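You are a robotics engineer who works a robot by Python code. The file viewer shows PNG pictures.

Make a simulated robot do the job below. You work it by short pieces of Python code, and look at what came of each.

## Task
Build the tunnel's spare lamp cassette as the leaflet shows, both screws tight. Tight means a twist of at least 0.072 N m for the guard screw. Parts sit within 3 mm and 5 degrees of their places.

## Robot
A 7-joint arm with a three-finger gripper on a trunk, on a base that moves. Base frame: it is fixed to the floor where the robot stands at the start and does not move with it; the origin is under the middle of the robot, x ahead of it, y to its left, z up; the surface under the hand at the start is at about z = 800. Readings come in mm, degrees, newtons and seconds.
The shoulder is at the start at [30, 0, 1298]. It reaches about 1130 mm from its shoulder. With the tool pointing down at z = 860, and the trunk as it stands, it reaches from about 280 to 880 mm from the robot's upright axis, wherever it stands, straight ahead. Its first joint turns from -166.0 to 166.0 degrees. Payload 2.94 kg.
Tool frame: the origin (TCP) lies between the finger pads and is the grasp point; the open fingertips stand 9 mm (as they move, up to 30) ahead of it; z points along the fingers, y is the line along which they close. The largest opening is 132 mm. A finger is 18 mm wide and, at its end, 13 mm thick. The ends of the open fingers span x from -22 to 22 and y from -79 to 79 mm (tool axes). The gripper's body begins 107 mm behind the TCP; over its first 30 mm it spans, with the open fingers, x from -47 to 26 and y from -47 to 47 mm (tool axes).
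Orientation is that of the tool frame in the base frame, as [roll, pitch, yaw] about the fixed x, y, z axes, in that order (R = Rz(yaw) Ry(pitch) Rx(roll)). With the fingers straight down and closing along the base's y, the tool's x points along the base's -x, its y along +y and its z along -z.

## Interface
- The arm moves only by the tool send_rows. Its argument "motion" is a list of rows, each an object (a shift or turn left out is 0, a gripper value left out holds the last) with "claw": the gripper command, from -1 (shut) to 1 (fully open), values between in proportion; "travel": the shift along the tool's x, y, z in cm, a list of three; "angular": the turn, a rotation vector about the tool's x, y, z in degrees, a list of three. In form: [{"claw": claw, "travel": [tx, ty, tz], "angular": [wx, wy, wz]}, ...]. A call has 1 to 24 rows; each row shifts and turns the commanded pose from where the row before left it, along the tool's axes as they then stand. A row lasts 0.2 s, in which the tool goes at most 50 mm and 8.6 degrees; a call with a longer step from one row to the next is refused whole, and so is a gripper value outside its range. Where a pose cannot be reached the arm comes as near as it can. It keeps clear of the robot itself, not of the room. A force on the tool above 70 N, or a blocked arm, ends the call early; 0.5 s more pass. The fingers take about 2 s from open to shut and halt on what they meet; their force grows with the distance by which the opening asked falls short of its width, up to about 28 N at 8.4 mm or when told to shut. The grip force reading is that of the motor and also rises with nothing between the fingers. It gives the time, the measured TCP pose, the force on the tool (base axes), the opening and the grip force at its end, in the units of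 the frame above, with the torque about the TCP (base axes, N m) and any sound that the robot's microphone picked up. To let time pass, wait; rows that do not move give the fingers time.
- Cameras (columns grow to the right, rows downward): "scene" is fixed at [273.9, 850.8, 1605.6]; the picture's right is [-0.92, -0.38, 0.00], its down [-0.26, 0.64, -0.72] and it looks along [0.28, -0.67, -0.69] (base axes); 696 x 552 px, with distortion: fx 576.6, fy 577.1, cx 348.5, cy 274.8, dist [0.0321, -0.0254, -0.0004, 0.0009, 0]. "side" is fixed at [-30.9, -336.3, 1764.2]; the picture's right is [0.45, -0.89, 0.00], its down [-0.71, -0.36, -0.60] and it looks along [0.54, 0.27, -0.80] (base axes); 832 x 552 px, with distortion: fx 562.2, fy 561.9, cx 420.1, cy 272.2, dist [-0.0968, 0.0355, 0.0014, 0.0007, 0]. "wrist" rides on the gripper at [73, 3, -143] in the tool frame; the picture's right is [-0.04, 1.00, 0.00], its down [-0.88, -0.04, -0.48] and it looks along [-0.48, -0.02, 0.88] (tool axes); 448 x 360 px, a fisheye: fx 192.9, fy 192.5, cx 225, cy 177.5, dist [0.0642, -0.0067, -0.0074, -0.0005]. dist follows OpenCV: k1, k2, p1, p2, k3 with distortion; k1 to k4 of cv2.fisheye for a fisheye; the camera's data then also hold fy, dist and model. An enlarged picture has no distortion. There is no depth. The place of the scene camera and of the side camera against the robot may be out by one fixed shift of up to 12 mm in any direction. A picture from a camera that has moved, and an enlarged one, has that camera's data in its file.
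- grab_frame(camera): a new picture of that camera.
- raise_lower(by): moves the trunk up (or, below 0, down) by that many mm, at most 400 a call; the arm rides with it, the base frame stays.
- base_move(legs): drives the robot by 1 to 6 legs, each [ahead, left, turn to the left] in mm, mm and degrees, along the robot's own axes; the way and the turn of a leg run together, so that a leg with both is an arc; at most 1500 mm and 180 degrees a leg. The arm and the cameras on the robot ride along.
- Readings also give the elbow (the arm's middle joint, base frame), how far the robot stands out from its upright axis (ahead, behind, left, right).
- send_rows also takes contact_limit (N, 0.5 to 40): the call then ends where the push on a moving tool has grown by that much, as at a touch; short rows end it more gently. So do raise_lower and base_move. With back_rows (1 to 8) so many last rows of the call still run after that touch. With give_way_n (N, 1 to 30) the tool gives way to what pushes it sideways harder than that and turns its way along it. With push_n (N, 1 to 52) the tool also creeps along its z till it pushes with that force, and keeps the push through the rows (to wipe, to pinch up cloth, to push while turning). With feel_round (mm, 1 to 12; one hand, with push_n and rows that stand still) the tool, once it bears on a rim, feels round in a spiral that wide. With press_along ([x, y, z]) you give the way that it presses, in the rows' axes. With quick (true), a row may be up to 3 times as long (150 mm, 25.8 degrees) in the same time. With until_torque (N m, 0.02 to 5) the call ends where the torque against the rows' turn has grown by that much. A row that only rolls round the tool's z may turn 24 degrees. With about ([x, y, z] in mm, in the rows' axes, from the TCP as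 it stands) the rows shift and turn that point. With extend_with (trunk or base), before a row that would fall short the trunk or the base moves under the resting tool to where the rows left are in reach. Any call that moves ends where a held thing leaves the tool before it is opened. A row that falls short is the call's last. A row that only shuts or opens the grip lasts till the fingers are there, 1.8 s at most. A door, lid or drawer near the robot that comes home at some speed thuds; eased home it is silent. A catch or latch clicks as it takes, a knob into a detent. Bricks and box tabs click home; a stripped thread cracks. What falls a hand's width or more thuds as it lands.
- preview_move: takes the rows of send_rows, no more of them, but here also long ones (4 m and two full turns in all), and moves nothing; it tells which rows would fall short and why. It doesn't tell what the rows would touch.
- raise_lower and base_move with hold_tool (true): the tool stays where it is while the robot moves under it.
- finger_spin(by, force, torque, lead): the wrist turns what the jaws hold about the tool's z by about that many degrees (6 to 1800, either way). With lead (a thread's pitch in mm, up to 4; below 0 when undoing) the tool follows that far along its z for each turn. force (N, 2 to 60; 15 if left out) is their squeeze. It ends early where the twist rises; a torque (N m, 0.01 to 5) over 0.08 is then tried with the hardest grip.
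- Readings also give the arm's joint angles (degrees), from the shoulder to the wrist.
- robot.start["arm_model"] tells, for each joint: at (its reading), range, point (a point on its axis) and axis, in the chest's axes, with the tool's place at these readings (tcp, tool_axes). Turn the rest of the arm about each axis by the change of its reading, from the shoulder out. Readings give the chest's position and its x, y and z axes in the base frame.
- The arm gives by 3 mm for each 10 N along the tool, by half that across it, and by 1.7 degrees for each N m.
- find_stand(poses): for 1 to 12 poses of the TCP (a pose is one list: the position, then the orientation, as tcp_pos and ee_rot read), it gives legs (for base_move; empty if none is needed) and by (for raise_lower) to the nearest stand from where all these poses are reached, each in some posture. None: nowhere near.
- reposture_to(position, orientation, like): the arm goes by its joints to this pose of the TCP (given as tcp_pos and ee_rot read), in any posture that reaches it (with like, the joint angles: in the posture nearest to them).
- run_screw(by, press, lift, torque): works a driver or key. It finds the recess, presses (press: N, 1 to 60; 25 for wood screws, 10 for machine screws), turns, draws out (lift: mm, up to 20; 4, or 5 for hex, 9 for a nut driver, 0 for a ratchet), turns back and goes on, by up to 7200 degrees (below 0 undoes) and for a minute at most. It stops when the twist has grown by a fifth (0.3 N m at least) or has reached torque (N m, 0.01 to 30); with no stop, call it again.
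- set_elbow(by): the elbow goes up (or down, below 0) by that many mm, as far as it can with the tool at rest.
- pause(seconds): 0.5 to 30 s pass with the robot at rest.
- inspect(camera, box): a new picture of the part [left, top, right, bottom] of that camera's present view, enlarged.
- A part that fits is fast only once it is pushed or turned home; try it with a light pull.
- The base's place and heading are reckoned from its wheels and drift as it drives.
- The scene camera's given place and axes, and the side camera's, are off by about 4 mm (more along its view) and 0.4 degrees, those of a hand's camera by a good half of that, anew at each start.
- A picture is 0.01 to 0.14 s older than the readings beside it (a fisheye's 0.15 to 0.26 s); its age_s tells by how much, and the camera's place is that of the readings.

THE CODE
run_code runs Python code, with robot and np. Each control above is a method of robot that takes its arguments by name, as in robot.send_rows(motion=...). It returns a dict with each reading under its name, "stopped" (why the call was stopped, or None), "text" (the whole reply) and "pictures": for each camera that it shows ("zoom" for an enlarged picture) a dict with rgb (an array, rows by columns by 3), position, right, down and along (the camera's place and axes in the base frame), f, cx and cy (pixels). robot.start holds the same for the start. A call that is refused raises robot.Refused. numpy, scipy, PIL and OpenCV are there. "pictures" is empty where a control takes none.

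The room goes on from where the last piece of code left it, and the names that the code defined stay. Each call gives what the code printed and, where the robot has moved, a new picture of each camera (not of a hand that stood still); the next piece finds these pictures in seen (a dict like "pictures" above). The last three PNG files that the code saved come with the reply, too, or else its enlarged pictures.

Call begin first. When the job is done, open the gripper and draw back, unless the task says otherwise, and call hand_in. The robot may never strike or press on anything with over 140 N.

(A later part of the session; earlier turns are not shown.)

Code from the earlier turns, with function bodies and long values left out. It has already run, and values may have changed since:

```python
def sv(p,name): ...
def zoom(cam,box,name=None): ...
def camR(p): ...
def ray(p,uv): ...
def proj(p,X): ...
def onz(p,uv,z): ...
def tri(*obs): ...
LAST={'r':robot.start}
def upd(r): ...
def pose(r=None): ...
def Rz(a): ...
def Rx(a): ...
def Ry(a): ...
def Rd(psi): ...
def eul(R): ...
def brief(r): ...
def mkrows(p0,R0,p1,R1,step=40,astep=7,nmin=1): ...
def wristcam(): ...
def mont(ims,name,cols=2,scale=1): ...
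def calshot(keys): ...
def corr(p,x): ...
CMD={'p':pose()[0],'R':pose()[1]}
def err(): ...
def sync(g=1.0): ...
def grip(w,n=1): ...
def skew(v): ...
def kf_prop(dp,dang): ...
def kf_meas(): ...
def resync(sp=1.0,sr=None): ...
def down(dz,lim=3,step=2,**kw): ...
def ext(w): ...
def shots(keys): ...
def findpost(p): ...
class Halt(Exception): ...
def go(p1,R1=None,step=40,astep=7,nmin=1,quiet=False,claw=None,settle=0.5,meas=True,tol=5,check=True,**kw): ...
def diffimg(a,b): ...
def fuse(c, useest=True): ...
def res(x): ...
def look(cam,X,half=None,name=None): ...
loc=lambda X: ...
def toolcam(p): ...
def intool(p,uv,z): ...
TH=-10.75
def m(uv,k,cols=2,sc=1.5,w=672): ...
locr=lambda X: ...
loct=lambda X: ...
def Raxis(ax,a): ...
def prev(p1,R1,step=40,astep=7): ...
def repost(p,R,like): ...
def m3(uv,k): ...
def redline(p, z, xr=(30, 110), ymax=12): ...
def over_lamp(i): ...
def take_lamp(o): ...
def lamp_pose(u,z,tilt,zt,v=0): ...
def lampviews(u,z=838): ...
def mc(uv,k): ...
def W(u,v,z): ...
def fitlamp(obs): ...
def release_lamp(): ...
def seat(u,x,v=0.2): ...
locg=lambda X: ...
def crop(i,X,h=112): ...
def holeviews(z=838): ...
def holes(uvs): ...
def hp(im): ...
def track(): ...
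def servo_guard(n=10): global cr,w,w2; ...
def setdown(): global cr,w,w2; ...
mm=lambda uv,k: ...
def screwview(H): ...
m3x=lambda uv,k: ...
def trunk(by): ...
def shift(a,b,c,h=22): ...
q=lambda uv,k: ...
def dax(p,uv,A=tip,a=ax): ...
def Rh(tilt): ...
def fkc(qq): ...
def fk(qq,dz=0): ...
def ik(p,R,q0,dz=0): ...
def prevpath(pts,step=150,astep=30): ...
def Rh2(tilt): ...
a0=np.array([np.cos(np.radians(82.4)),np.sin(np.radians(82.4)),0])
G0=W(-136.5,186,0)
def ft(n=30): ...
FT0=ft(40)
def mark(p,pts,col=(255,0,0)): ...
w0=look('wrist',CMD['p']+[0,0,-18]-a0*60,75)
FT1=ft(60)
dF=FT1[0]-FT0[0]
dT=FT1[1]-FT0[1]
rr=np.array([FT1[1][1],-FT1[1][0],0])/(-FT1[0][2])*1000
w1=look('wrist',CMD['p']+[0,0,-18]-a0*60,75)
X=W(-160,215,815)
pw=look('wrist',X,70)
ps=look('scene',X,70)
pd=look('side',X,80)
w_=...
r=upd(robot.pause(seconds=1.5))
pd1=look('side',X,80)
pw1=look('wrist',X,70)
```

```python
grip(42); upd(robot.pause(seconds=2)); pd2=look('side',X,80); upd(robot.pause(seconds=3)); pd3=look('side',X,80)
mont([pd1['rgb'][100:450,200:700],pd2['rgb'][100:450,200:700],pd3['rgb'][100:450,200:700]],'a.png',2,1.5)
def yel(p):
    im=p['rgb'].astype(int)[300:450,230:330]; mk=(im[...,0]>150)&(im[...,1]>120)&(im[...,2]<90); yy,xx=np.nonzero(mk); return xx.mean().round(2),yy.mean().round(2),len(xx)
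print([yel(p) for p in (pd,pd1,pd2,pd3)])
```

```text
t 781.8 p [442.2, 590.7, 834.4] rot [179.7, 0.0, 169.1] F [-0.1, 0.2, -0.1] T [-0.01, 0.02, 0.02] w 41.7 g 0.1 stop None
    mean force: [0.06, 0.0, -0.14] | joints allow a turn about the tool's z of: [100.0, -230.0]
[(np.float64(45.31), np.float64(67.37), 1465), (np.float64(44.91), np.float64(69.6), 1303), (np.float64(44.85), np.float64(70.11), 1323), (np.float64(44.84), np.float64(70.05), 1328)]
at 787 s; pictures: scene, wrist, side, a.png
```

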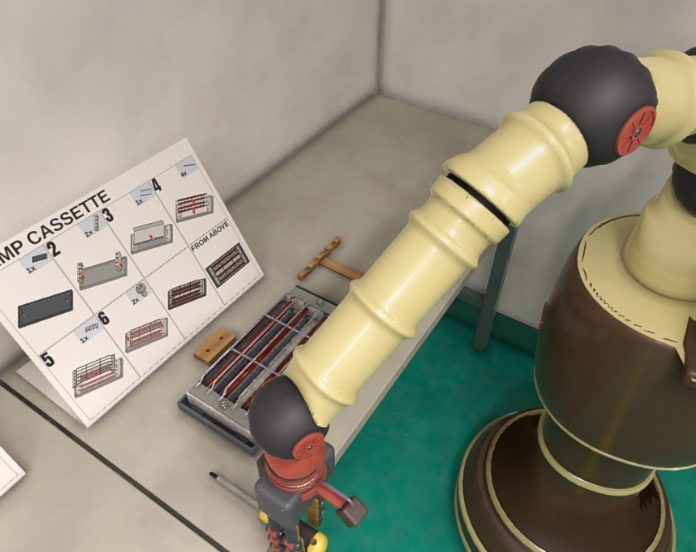

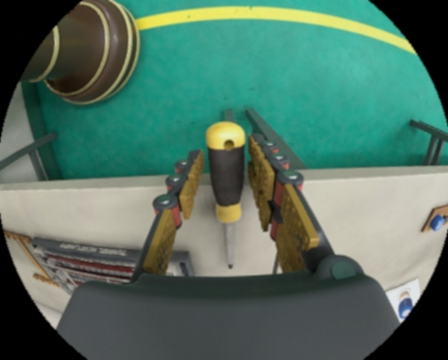

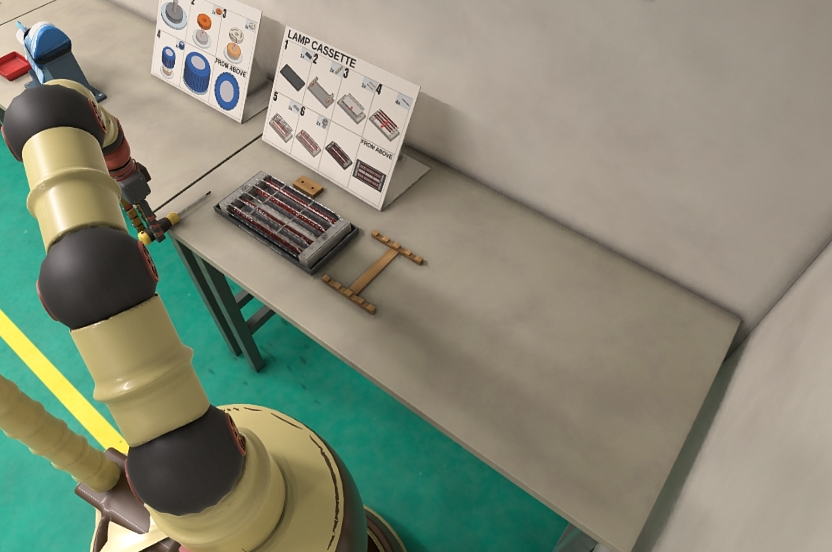

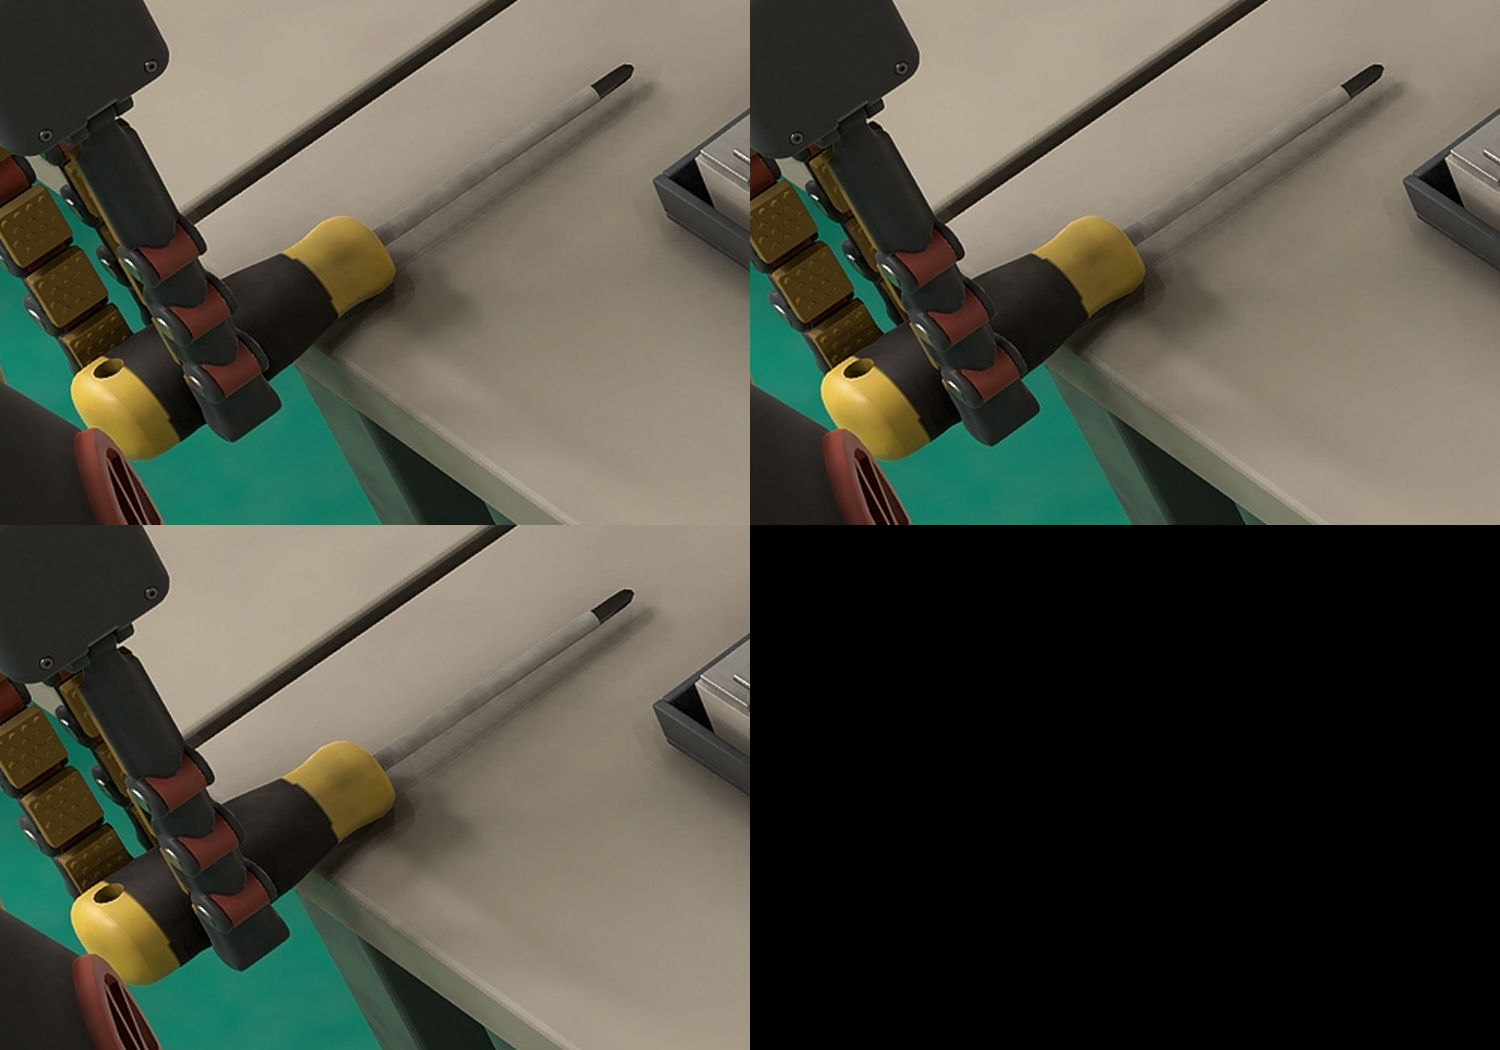

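```python
grip(64)
go(CMD['p']+[0,0,30],step=6); go(W(-200,215,935),step=20)
go(W(-150,215,935),Rd(TH+90))
go(W(-150,130,935),Rd(TH+90))
T1=W(-43,215,809); S1=W(-145,215,813); H1=W(-234,215,832)
ims=[]
for X in (T1,S1,H1):
    ims.append(crop(look('wrist',X,30),X,168))
    ims.append(crop(look('scene',X,58),X,168))
    ims.append(crop(look('side',X,69),X,168))
DV=ims
mont(ims,'a.png',3,1.5)
```

```text
t 787.8 p [442.2, 591.4, 834.4] rot [179.7, 0.0, 169.2] F [0.2, 0.5, -1.0] T [0.0, -0.02, 0.03] w 64.4 g 0.0 stop None
    mean force: [-0.03, -0.15, 0.36] | joints allow a turn about the tool's z of: [100.0, -230.0]
est [441.6  590.48 865.64] err [ 0.   -0.44 -1.24] [ 0.23 -0.04 -0.04] F [-0.36, 0.15, 0.16] w 64.4 g 0.0
est [454.56 588.02 934.77] err [-0.32  0.08 -1.4 ] [ 0.2  -0.04 -0.13] F [0.46, -0.37, -0.21] w 64.4 g 0.1
est [503.41 578.48 934.51] err [-1.24 -0.8  -1.7 ] [-0.04  0.31  0.05] F [-0.3, 0.13, 0.17] w 64.4 g 0.1
est [488.07 494.48 935.02] err [ 0.72 -2.89  0.1 ] [-0.04  0.31  0.05] F [-0.3, 0.03, -0.25] w 64.4 g 0.1
at 797 s; pictures: scene, wrist, side, a.png
```

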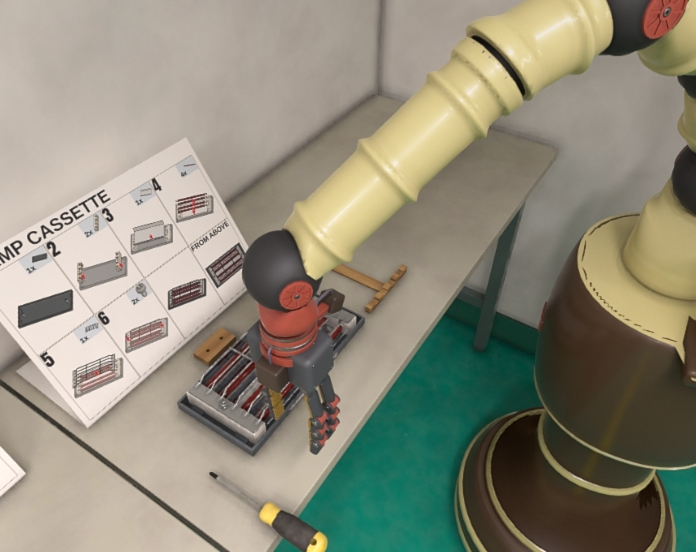

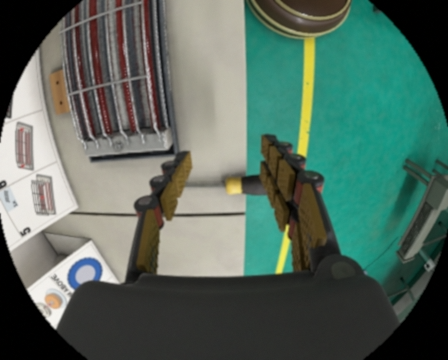

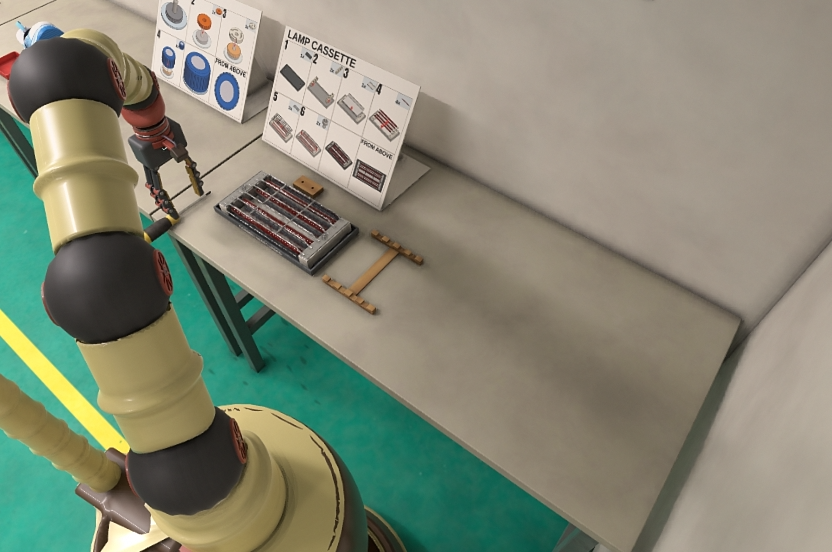

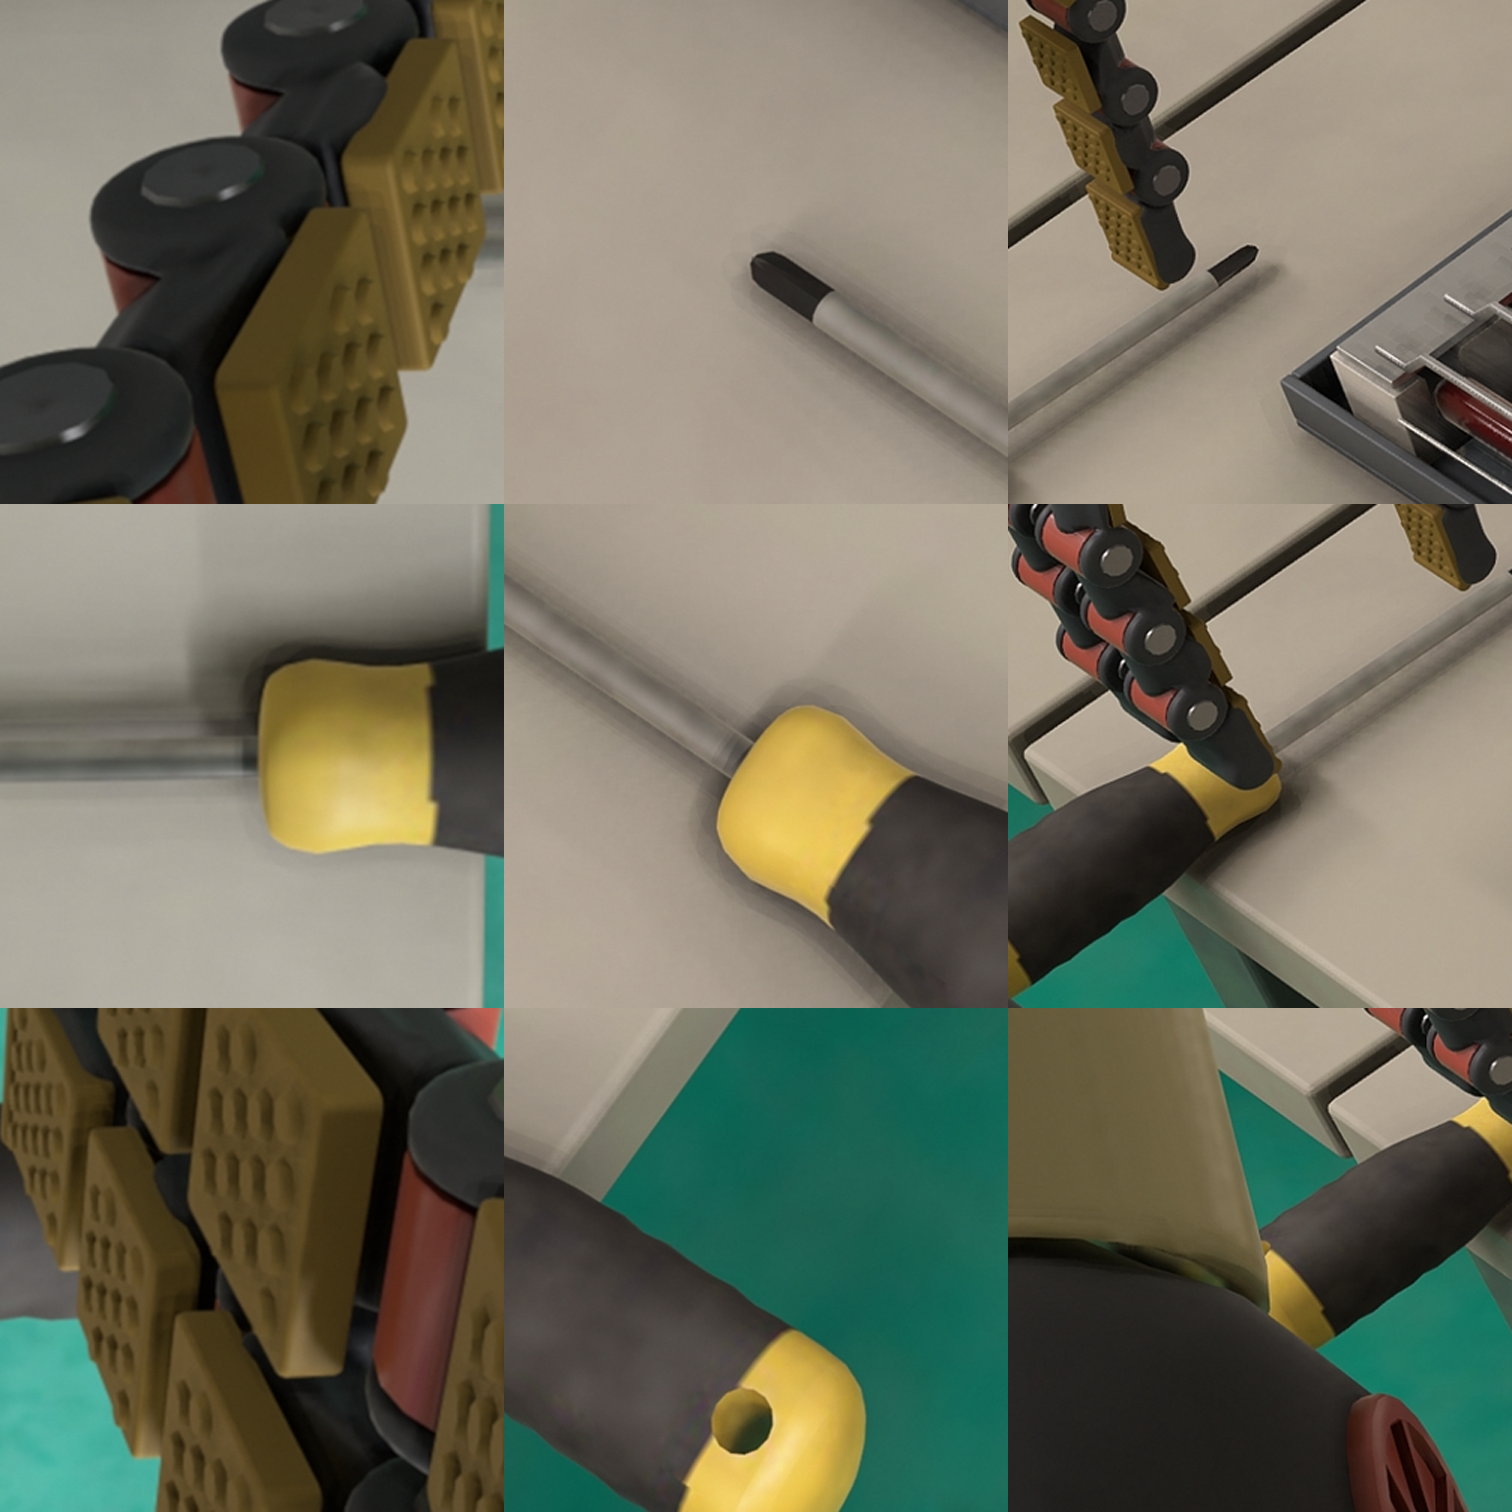

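```python
tip1,e=tri((DV[1],q((752,259),1)),(DV[2],q((1257,248),2))); print('tip',tip1,e,loct(tip1))
j1,e=tri((DV[1],q((822,306),1)),(DV[2],q((1213,277),2))); print('junction',loct(j1),e)
hole1,e=tri((DV[7],q((742,1421),7)),(pd3,np.array([200+108/1.5,100+(893-525)/1.5])+1/3-0.5)); print('hole',hole1,e,loct(hole1))
t0,e=tri((ims0[1],q((765,254),1)),(ims0[2],q((1255,246),2))) if 'ims0' in globals() else (None,None)
for z in (812,814,816): print(z,loct(onz(DV[3],q((258,753),3),z)))
go(W(-150,215,985),Rd(TH+180))
go(W(-170,215,950),Rh(60)); print(LAST['r']['joint angles'])
go(W(-200,215,930),Rh(30)); print(LAST['r']['joint angles'])
```

```text
tip [608.98 560.13 809.67] [0.32, 0.32] [-43.14 216.39 809.67]
junction [-58.49 216.41 810.43] [0.46, 0.46]
hole [422.11 599.03 831.6 ] [0.75, 0.75] [-233.99  219.75  831.6 ]
812 [-145.67  214.94  812.  ]
814 [-145.72  213.75  814.  ]
816 [-145.77  212.57  816.  ]
est [503.79 578.84 984.84] err [ 0.26  0.4  -0.5 ] [-0.06 -0.29  0.15] F [0.15, -0.1, 0.08] w 64.4 g 0.0
est [483.84 582.55 950.35] err [-0.89  0.47  1.3 ] [-0.17  0.03  0.15] F [0.02, -0.16, -0.26] w 64.4 g 0.1
[-62.1, 30.8, 27.9, 68.6, -38.7, 49.9, -82.5]
est [454.4  588.54 929.87] err [-0.92  2.18 -0.6 ] [0.31 0.04 0.17] F [-0.32, 0.09, -0.42] w 64.4 g 0.1
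[-72.8, 33.7, 37.7, 66.9, -73.5, 63.7, -46.6]
at 805 s; pictures: scene, wrist, side
```

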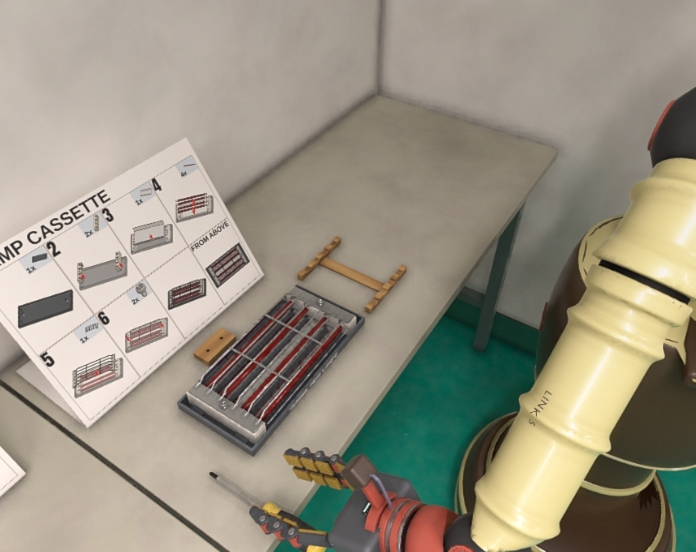

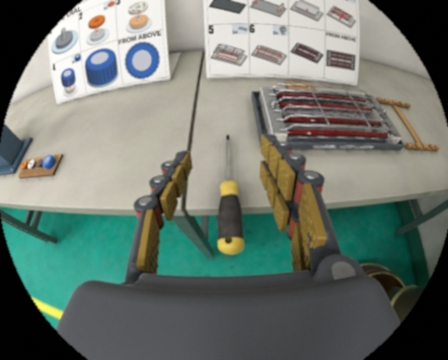

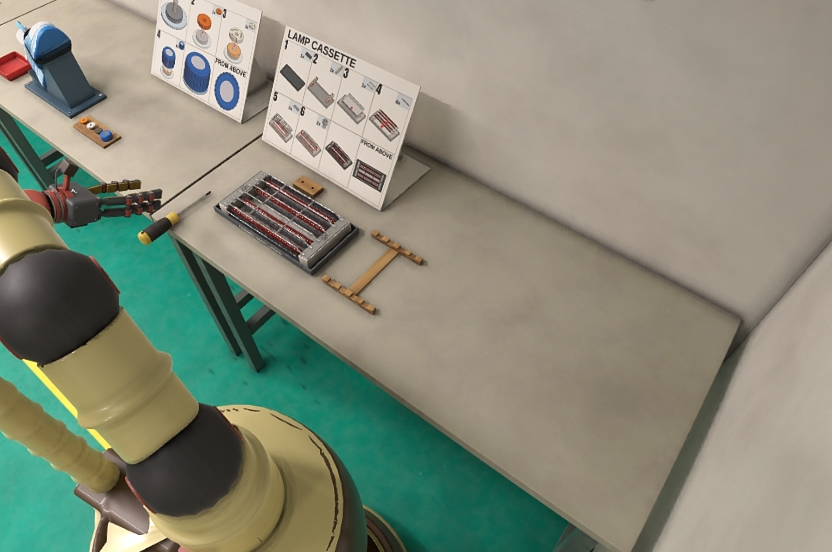

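```python
go(W(-226,215.5,900),Rh(2.0)); print(LAST['r']['joint angles'])
go(W(-226,215.5,870),step=15); print(LAST['r']['joint angles'])
def dpts(v0=216.0,dv=0.0,z0=809.7,sl=0.034,u0=-43.1):
    f=lambda s,k,r_: W(u0-s,v0+dv*s+k*r_,z0+s*sl)
    return [f(s,k,r_) for s,r_ in ((15.4,3),(60,3),(111,13.2),(140,14.6),(163,16.15),(180,16.15),(198,16.15)) for k in (-1,1)]+[f(0,0,0)]
pw=look('wrist',W(-190,215,815),55); pw2=look('wrist',W(-70,215,811),30)
edge=[W(-182.3,v,800) for v in (170,185,245,260)]
mont([mark(pw,dpts()+edge),mark(pw2,dpts())],'a.png',2,1.8)
```

```text
est [429.25 593.87 900.03] err [0.44 2.34 0.1 ] [0.23 0.05 0.15] F [0.33, 0.4, 0.33] w 64.4 g 0.1
[-78.1, 49.2, 40.2, 57.7, -90.0, 87.6, -32.3]
est [429.29 593.47 869.67] err [ 0.64  0.54 -1.8 ] [ 0.   -0.02 -0.06] F [0.0, 0.06, -0.27] w 64.4 g 0.1
[-78.1, 53.1, 39.8, 55.4, -90.0, 87.6, -31.3]
at 809 s; pictures: scene, wrist, side, a.png
```

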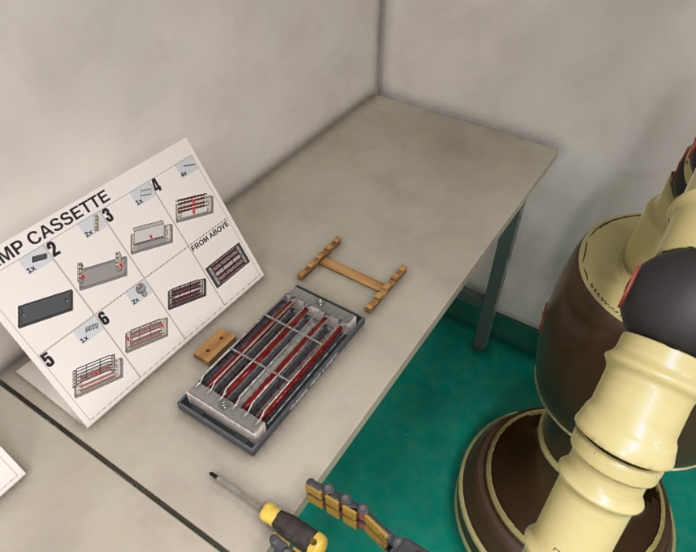

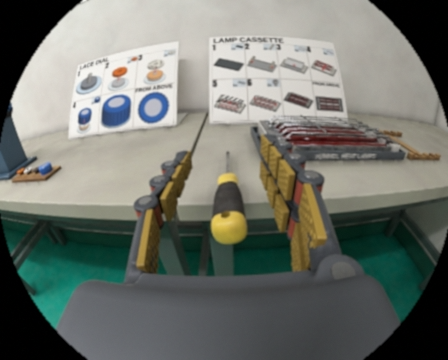

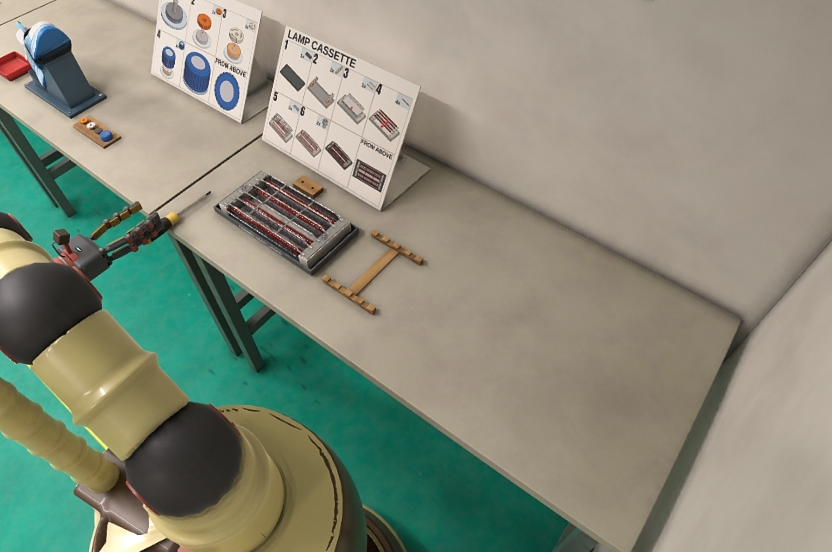

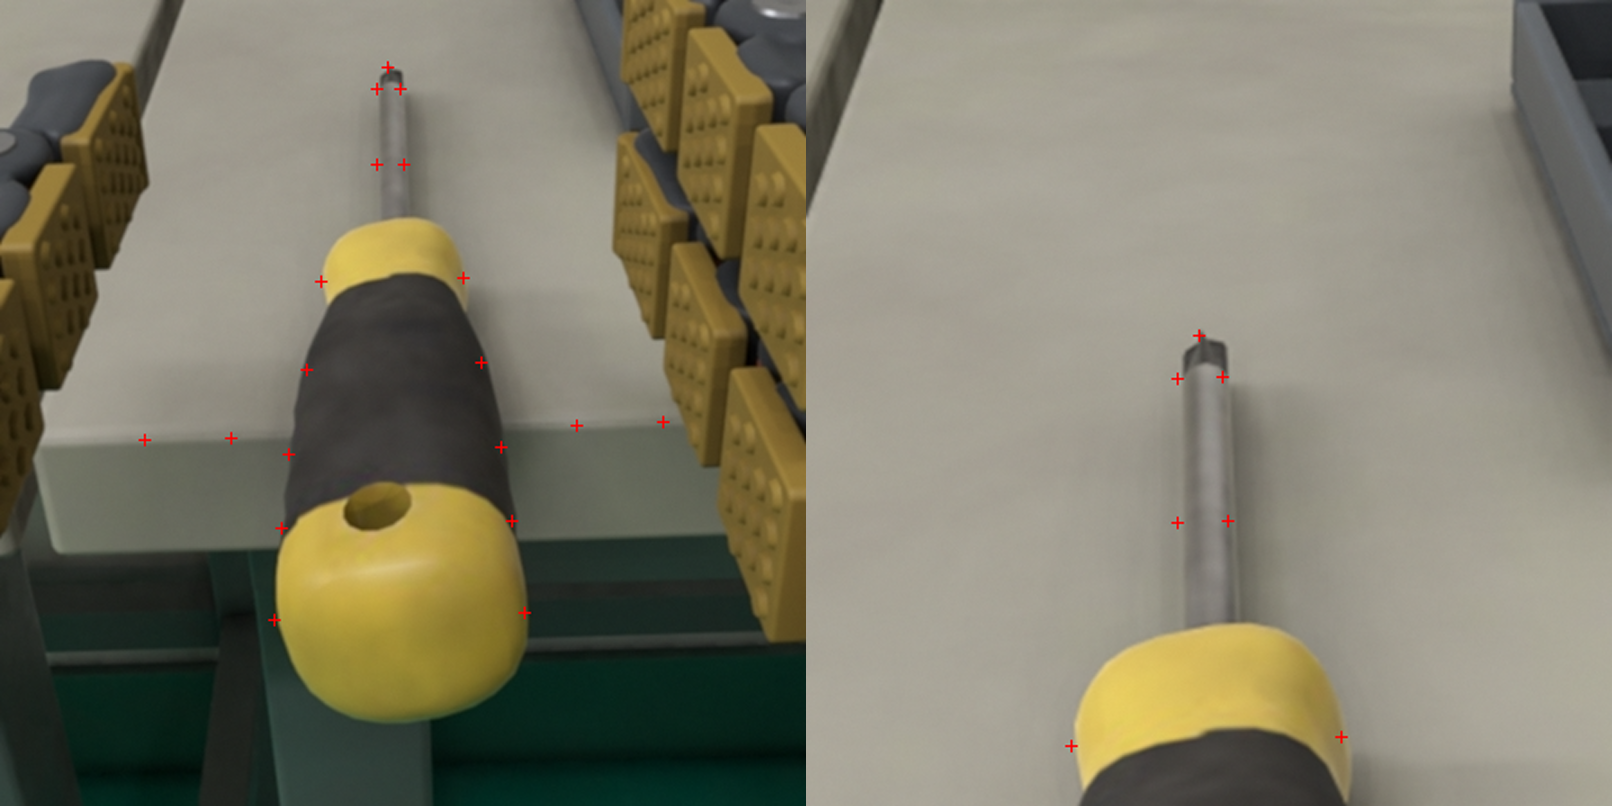

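```python
grip(56)
go(W(-226,216,840),step=8)
go(W(-226,216,816.0),step=3,contact_limit=3)
go(W(-216.5,216,815.6),step=2,contact_limit=3)
grip(44)
X=W(-200,215,815)
pw=look('wrist',W(-190,215,815),55); ps=look('scene',X,58); pd=look('side',X,69)
mont([ps,pd,mark(pw,dpts(215.1,0.003)+edge)],'a.png',2,1)
print(loct(CMD['p']))
```

```text
t 809.3 p [430.4, 594.4, 867.5] rot [179.6, -87.9, -10.4] F [-1.0, 1.0, -0.1] T [-0.02, 0.0, -0.02] w 55.1 g 0.1 stop None
    mean force: [-0.08, 0.1, -0.03] | joints allow a turn about the tool's z of: [220.0, -140.0]
est [429.35 593.88 839.86] err [ 0.54  0.25 -0.9 ] [-0.06  0.01  0.15] F [-0.36, 0.1, -0.08] w 55.8 g 0.1
est [429.14 593.88 816.17] err [-0.76  0.15  1.2 ] [-0.05  0.01  0.13] F [0.03, 0.07, -0.02] w 55.8 g 0.0
est [438.64 592.18 815.6 ] err [0.51 0.82 0.  ] [-0.03  0.1   0.13] F [-0.09, -0.51, 0.46] w 55.6 g 0.1
t 817.6 p [439.5, 592.7, 815.5] rot [178.0, -87.8, -8.7] F [-0.2, -0.5, 0.2] T [0.01, 0.0, 0.01] w 43.5 g 0.1 stop None
    mean force: [-0.07, -0.02, 0.22] | joints allow a turn about the tool's z of: [220.0, -140.0]
[-216.47  216.11  815.6 ]
at 818 s; pictures: scene, wrist, side, a.png
```

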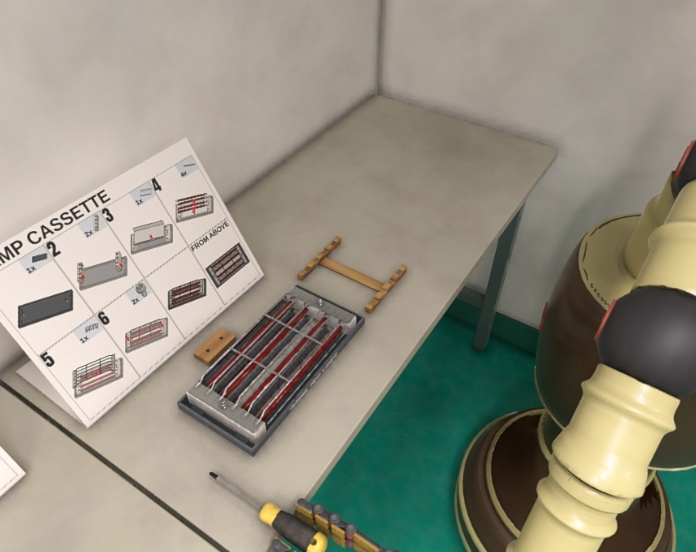

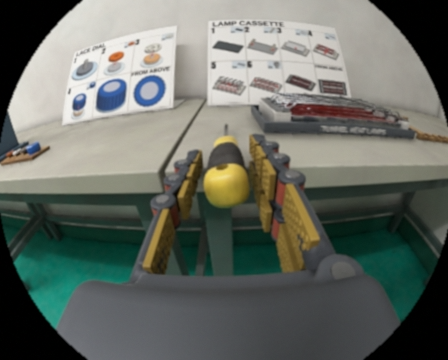

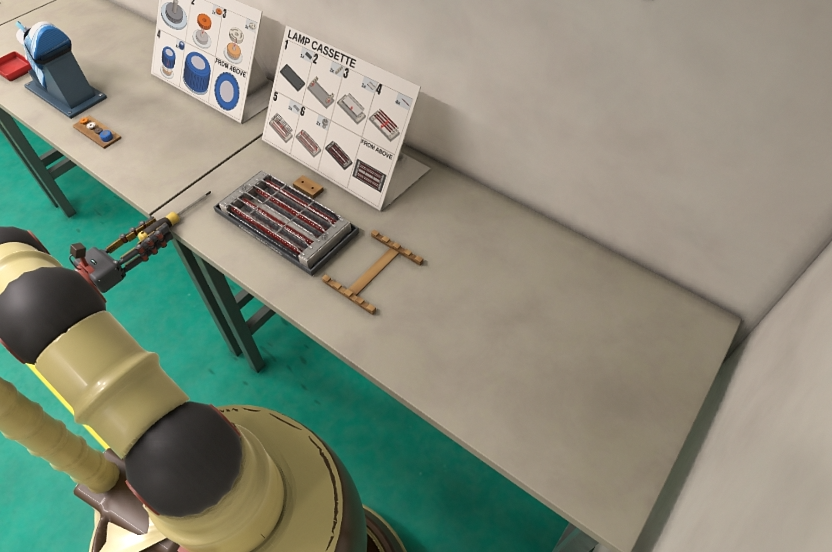

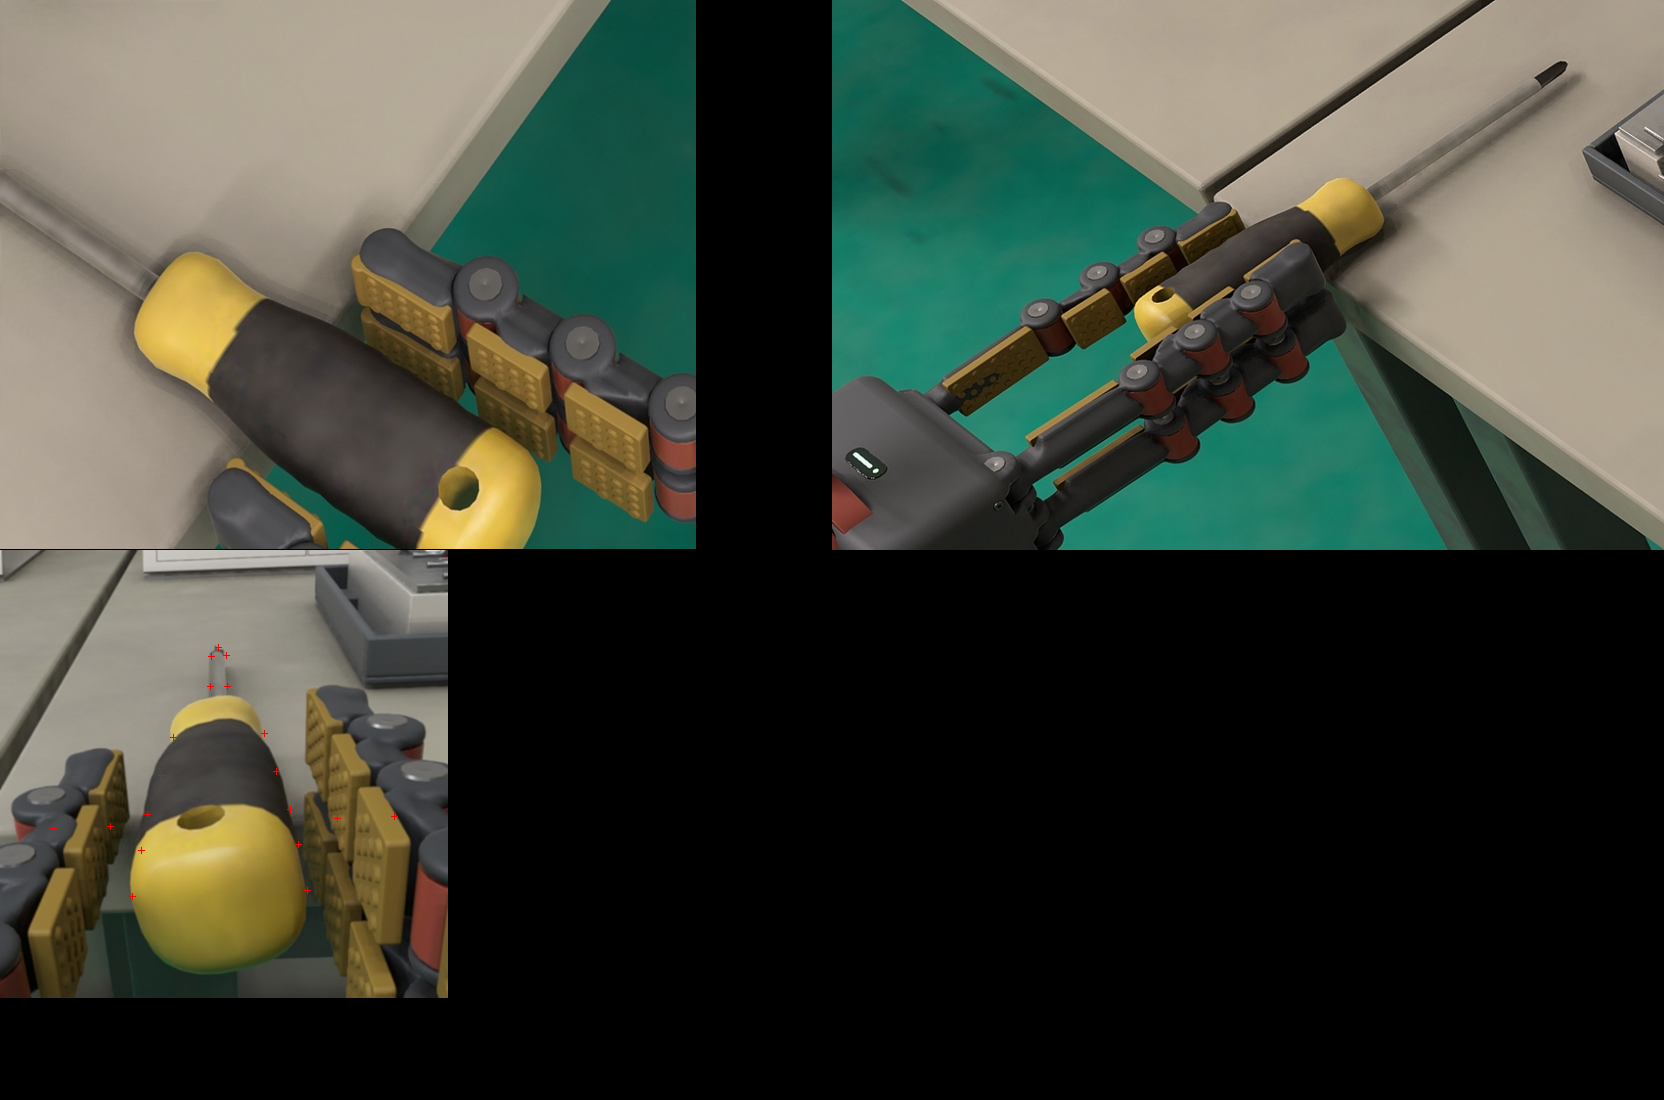

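```python
for w_ in (38,33,29,25,0): grip(w_)
r=upd(robot.pause(seconds=0.6)); brief(r)
GRIP1=(CMD['p'].copy(),CMD['R'].copy())
pwa=look('wrist',W(-190,215,815),55); ps=look('scene',X,58); pd=look('side',X,69)
mont([ps,pd,mark(pwa,dpts(215.1,0.003)+edge)],'a.png',2,1)
```

```text
t 818.2 p [439.9, 592.4, 815.3] rot [176.4, -87.9, -7.2] F [-0.6, -0.4, -0.3] T [0.02, 0.02, -0.04] w 38.4 g 0.3 stop None
    mean force: [0.02, -0.16, 0.26] | joints allow a turn about the tool's z of: [220.0, -140.0]
t 818.8 p [438.0, 592.4, 816.6] rot [-177.9, -88.2, -12.7] F [0.0, 0.8, 0.3] T [0.03, -0.01, -0.01] w 33.7 g 0.0 stop None
    mean force: [0.23, -0.47, -0.01] | joints allow a turn about the tool's z of: [220.0, -140.0]
t 819.6 p [438.4, 592.1, 816.5] rot [178.6, -88.1, -9.2] F [0.1, -0.1, 0.4] T [-0.01, -0.03, 0.03] w 33.2 g 11.7 stop None
    mean force: [-0.34, 0.35, 0.13] | joints allow a turn about the tool's z of: [220.0, -140.0]
t 820.0 p [438.5, 592.0, 816.5] rot [177.2, -88.1, -8.0] F [-0.8, 1.3, 0.5] T [-0.02, -0.02, 0.03] w 33.2 g 21.1 stop None
    mean force: [-1.09, 0.18, 0.65] | joints allow a turn about the tool's z of: [220.0, -140.0]
t 820.4 p [438.5, 592.0, 816.5] rot [176.4, -88.2, -7.0] F [-0.9, 0.2, 1.0] T [0.04, -0.01, 0.02] w 33.2 g 27.8 stop None
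    mean force: [-0.94, 0.2, 0.79] | joints allow a turn about the tool's z of: [220.0, -140.0]
t 821.0 p [439.1, 592.2, 816.3] rot [176.3, -88.2, -7.0] F [-0.3, 1.1, 0.8] T [0.01, -0.02, 0.03] w 33.2 g 27.2 stop None
    mean force: [-0.76, 0.44, 0.68]
at 821 s; pictures: scene, wrist, side, a.png
```

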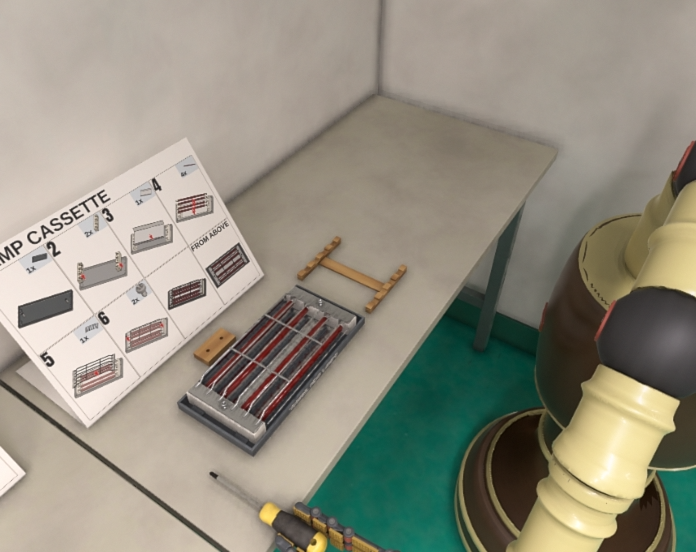

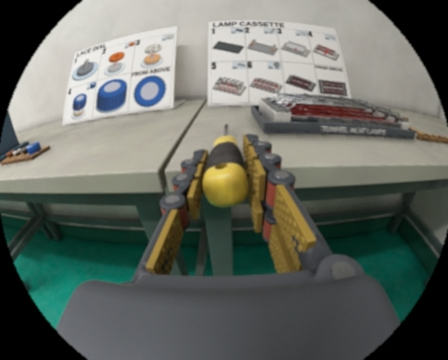

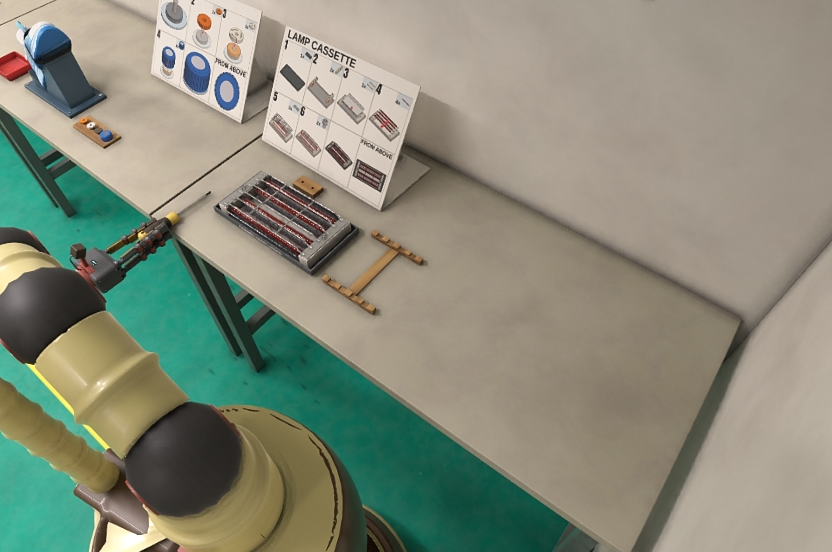

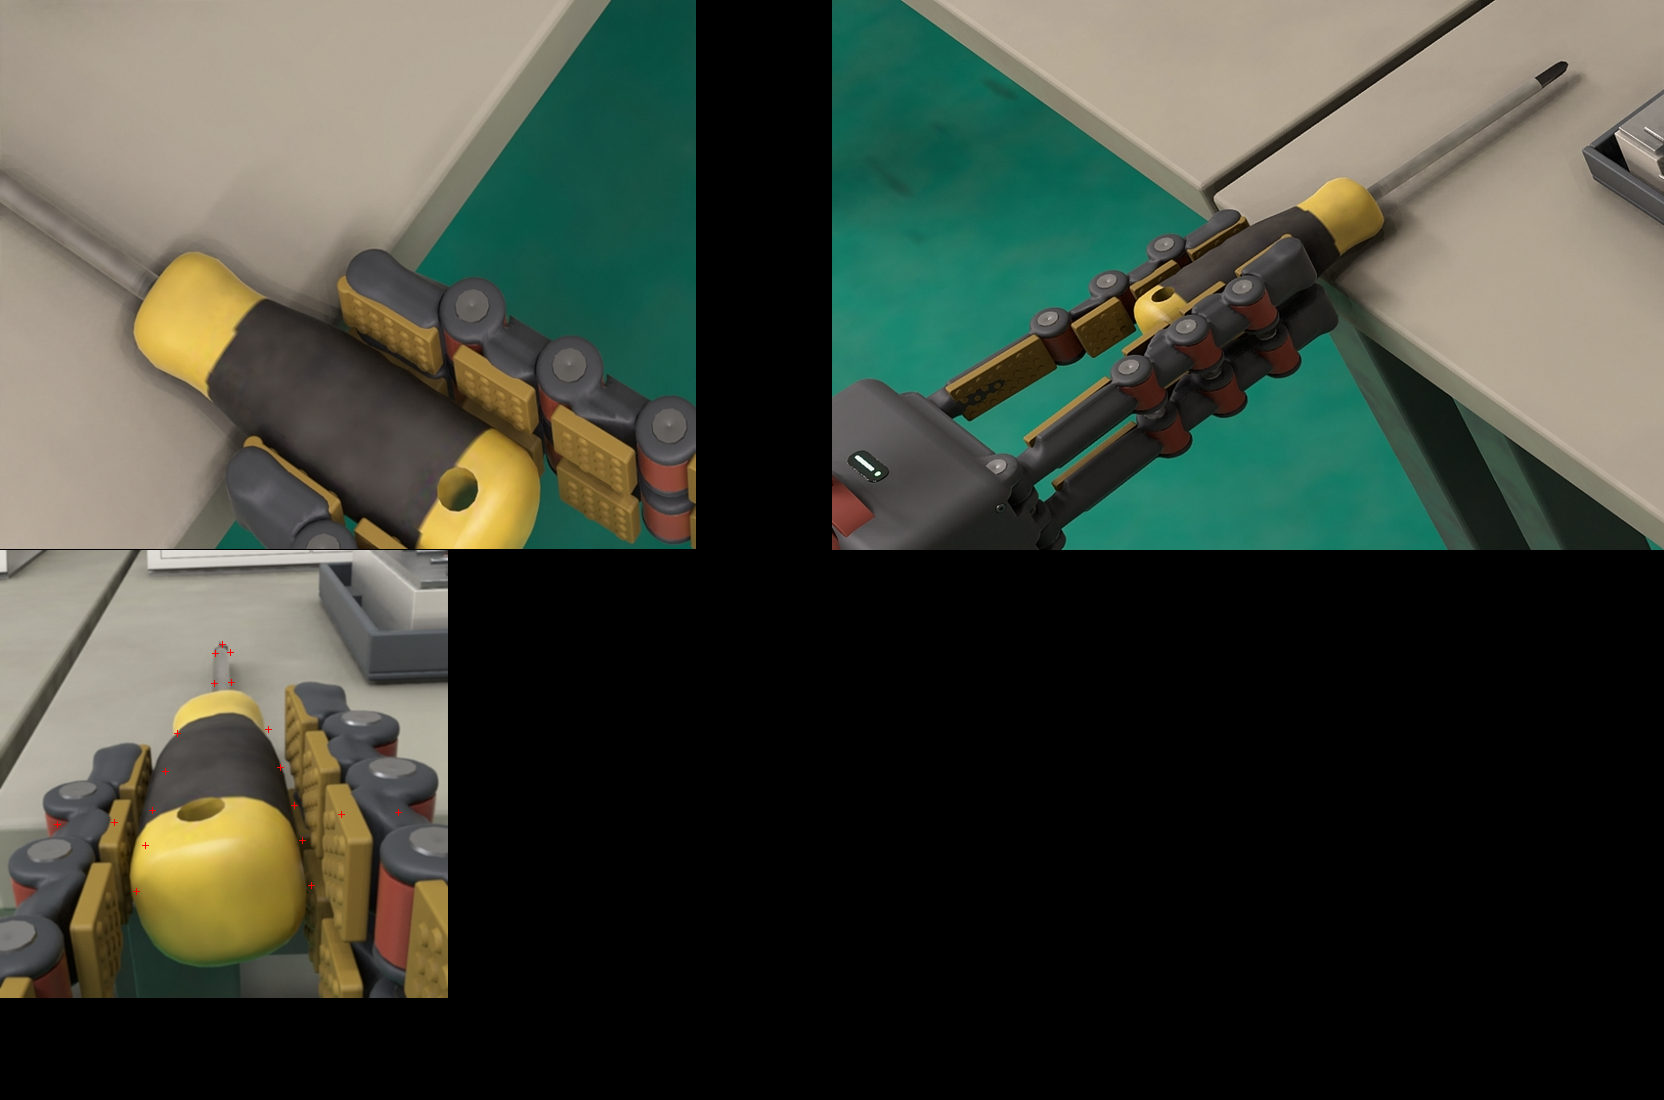

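```python
trunk(3); brief(LAST['r'])
go(CMD['p']+[0,0,25],step=5)
pwb=look('wrist',CMD['p']+CMD['R'][:,2]*26,55)
go(W(-216,216,980),step=20)
for p,R in [(W(-190,216,1020),Rh(30)),(W(-160,216,1060),Rh(60)),(W(-135,216,1080),Rh(90))]:
    go(p,R,step=20,astep=4); print(LAST['r']['joint angles'])
pwc=look('wrist',CMD['p']+CMD['R'][:,2]*26,55)
mont([pwa,pwb,pwc],'a.png',3,1.2)
```

```text
t 822.2 p [439.9, 591.5, 817.7] rot [175.3, -88.0, -5.9] F [0.6, -0.1, -0.9] T [0.01, 0.06, 0.03] w 33.2 g 27.5 stop None
    mean force: [-0.05, -0.06, -0.51]
est [438.69 592.18 843.62] err [0.46 0.12 0.2 ] [-0.19  0.12 -0.08] F [-0.22, -0.64, -1.13] w 33.2 g 27.9
est [438.69 591.64 979.98] err [-2.08 -1.89 -0.1 ] [-0.16  0.11  0.13] F [-0.21, 0.12, -1.07] w 33.2 g 27.7
est [ 465.12  587.26 1020.03] err [2.57 0.56 0.2 ] [-0.1   0.02  0.08] F [-0.07, -0.31, -0.85] w 33.2 g 27.3
[-71.8, 27.8, 33.3, 70.3, -71.0, 65.4, -54.5]
est [ 494.08  581.68 1059.88] err [ 0.    0.66 -0.7 ] [-0.04 -0.2   0.05] F [-0.03, 0.36, -0.86] w 33.2 g 27.5
[-61.3, 26.9, 22.1, 67.8, -34.3, 57.9, -90.6]
est [ 519.11  577.13 1080.08] err [2.54 1.42 0.5 ] [ 0.08 -0.12 -0.15] F [0.06, -0.18, -0.64] w 33.2 g 27.6
[-49.8, 38.5, 11.9, 53.9, -0.1, 75.3, -119.3]
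at 834 s; pictures: scene, wrist, side, a.png
```

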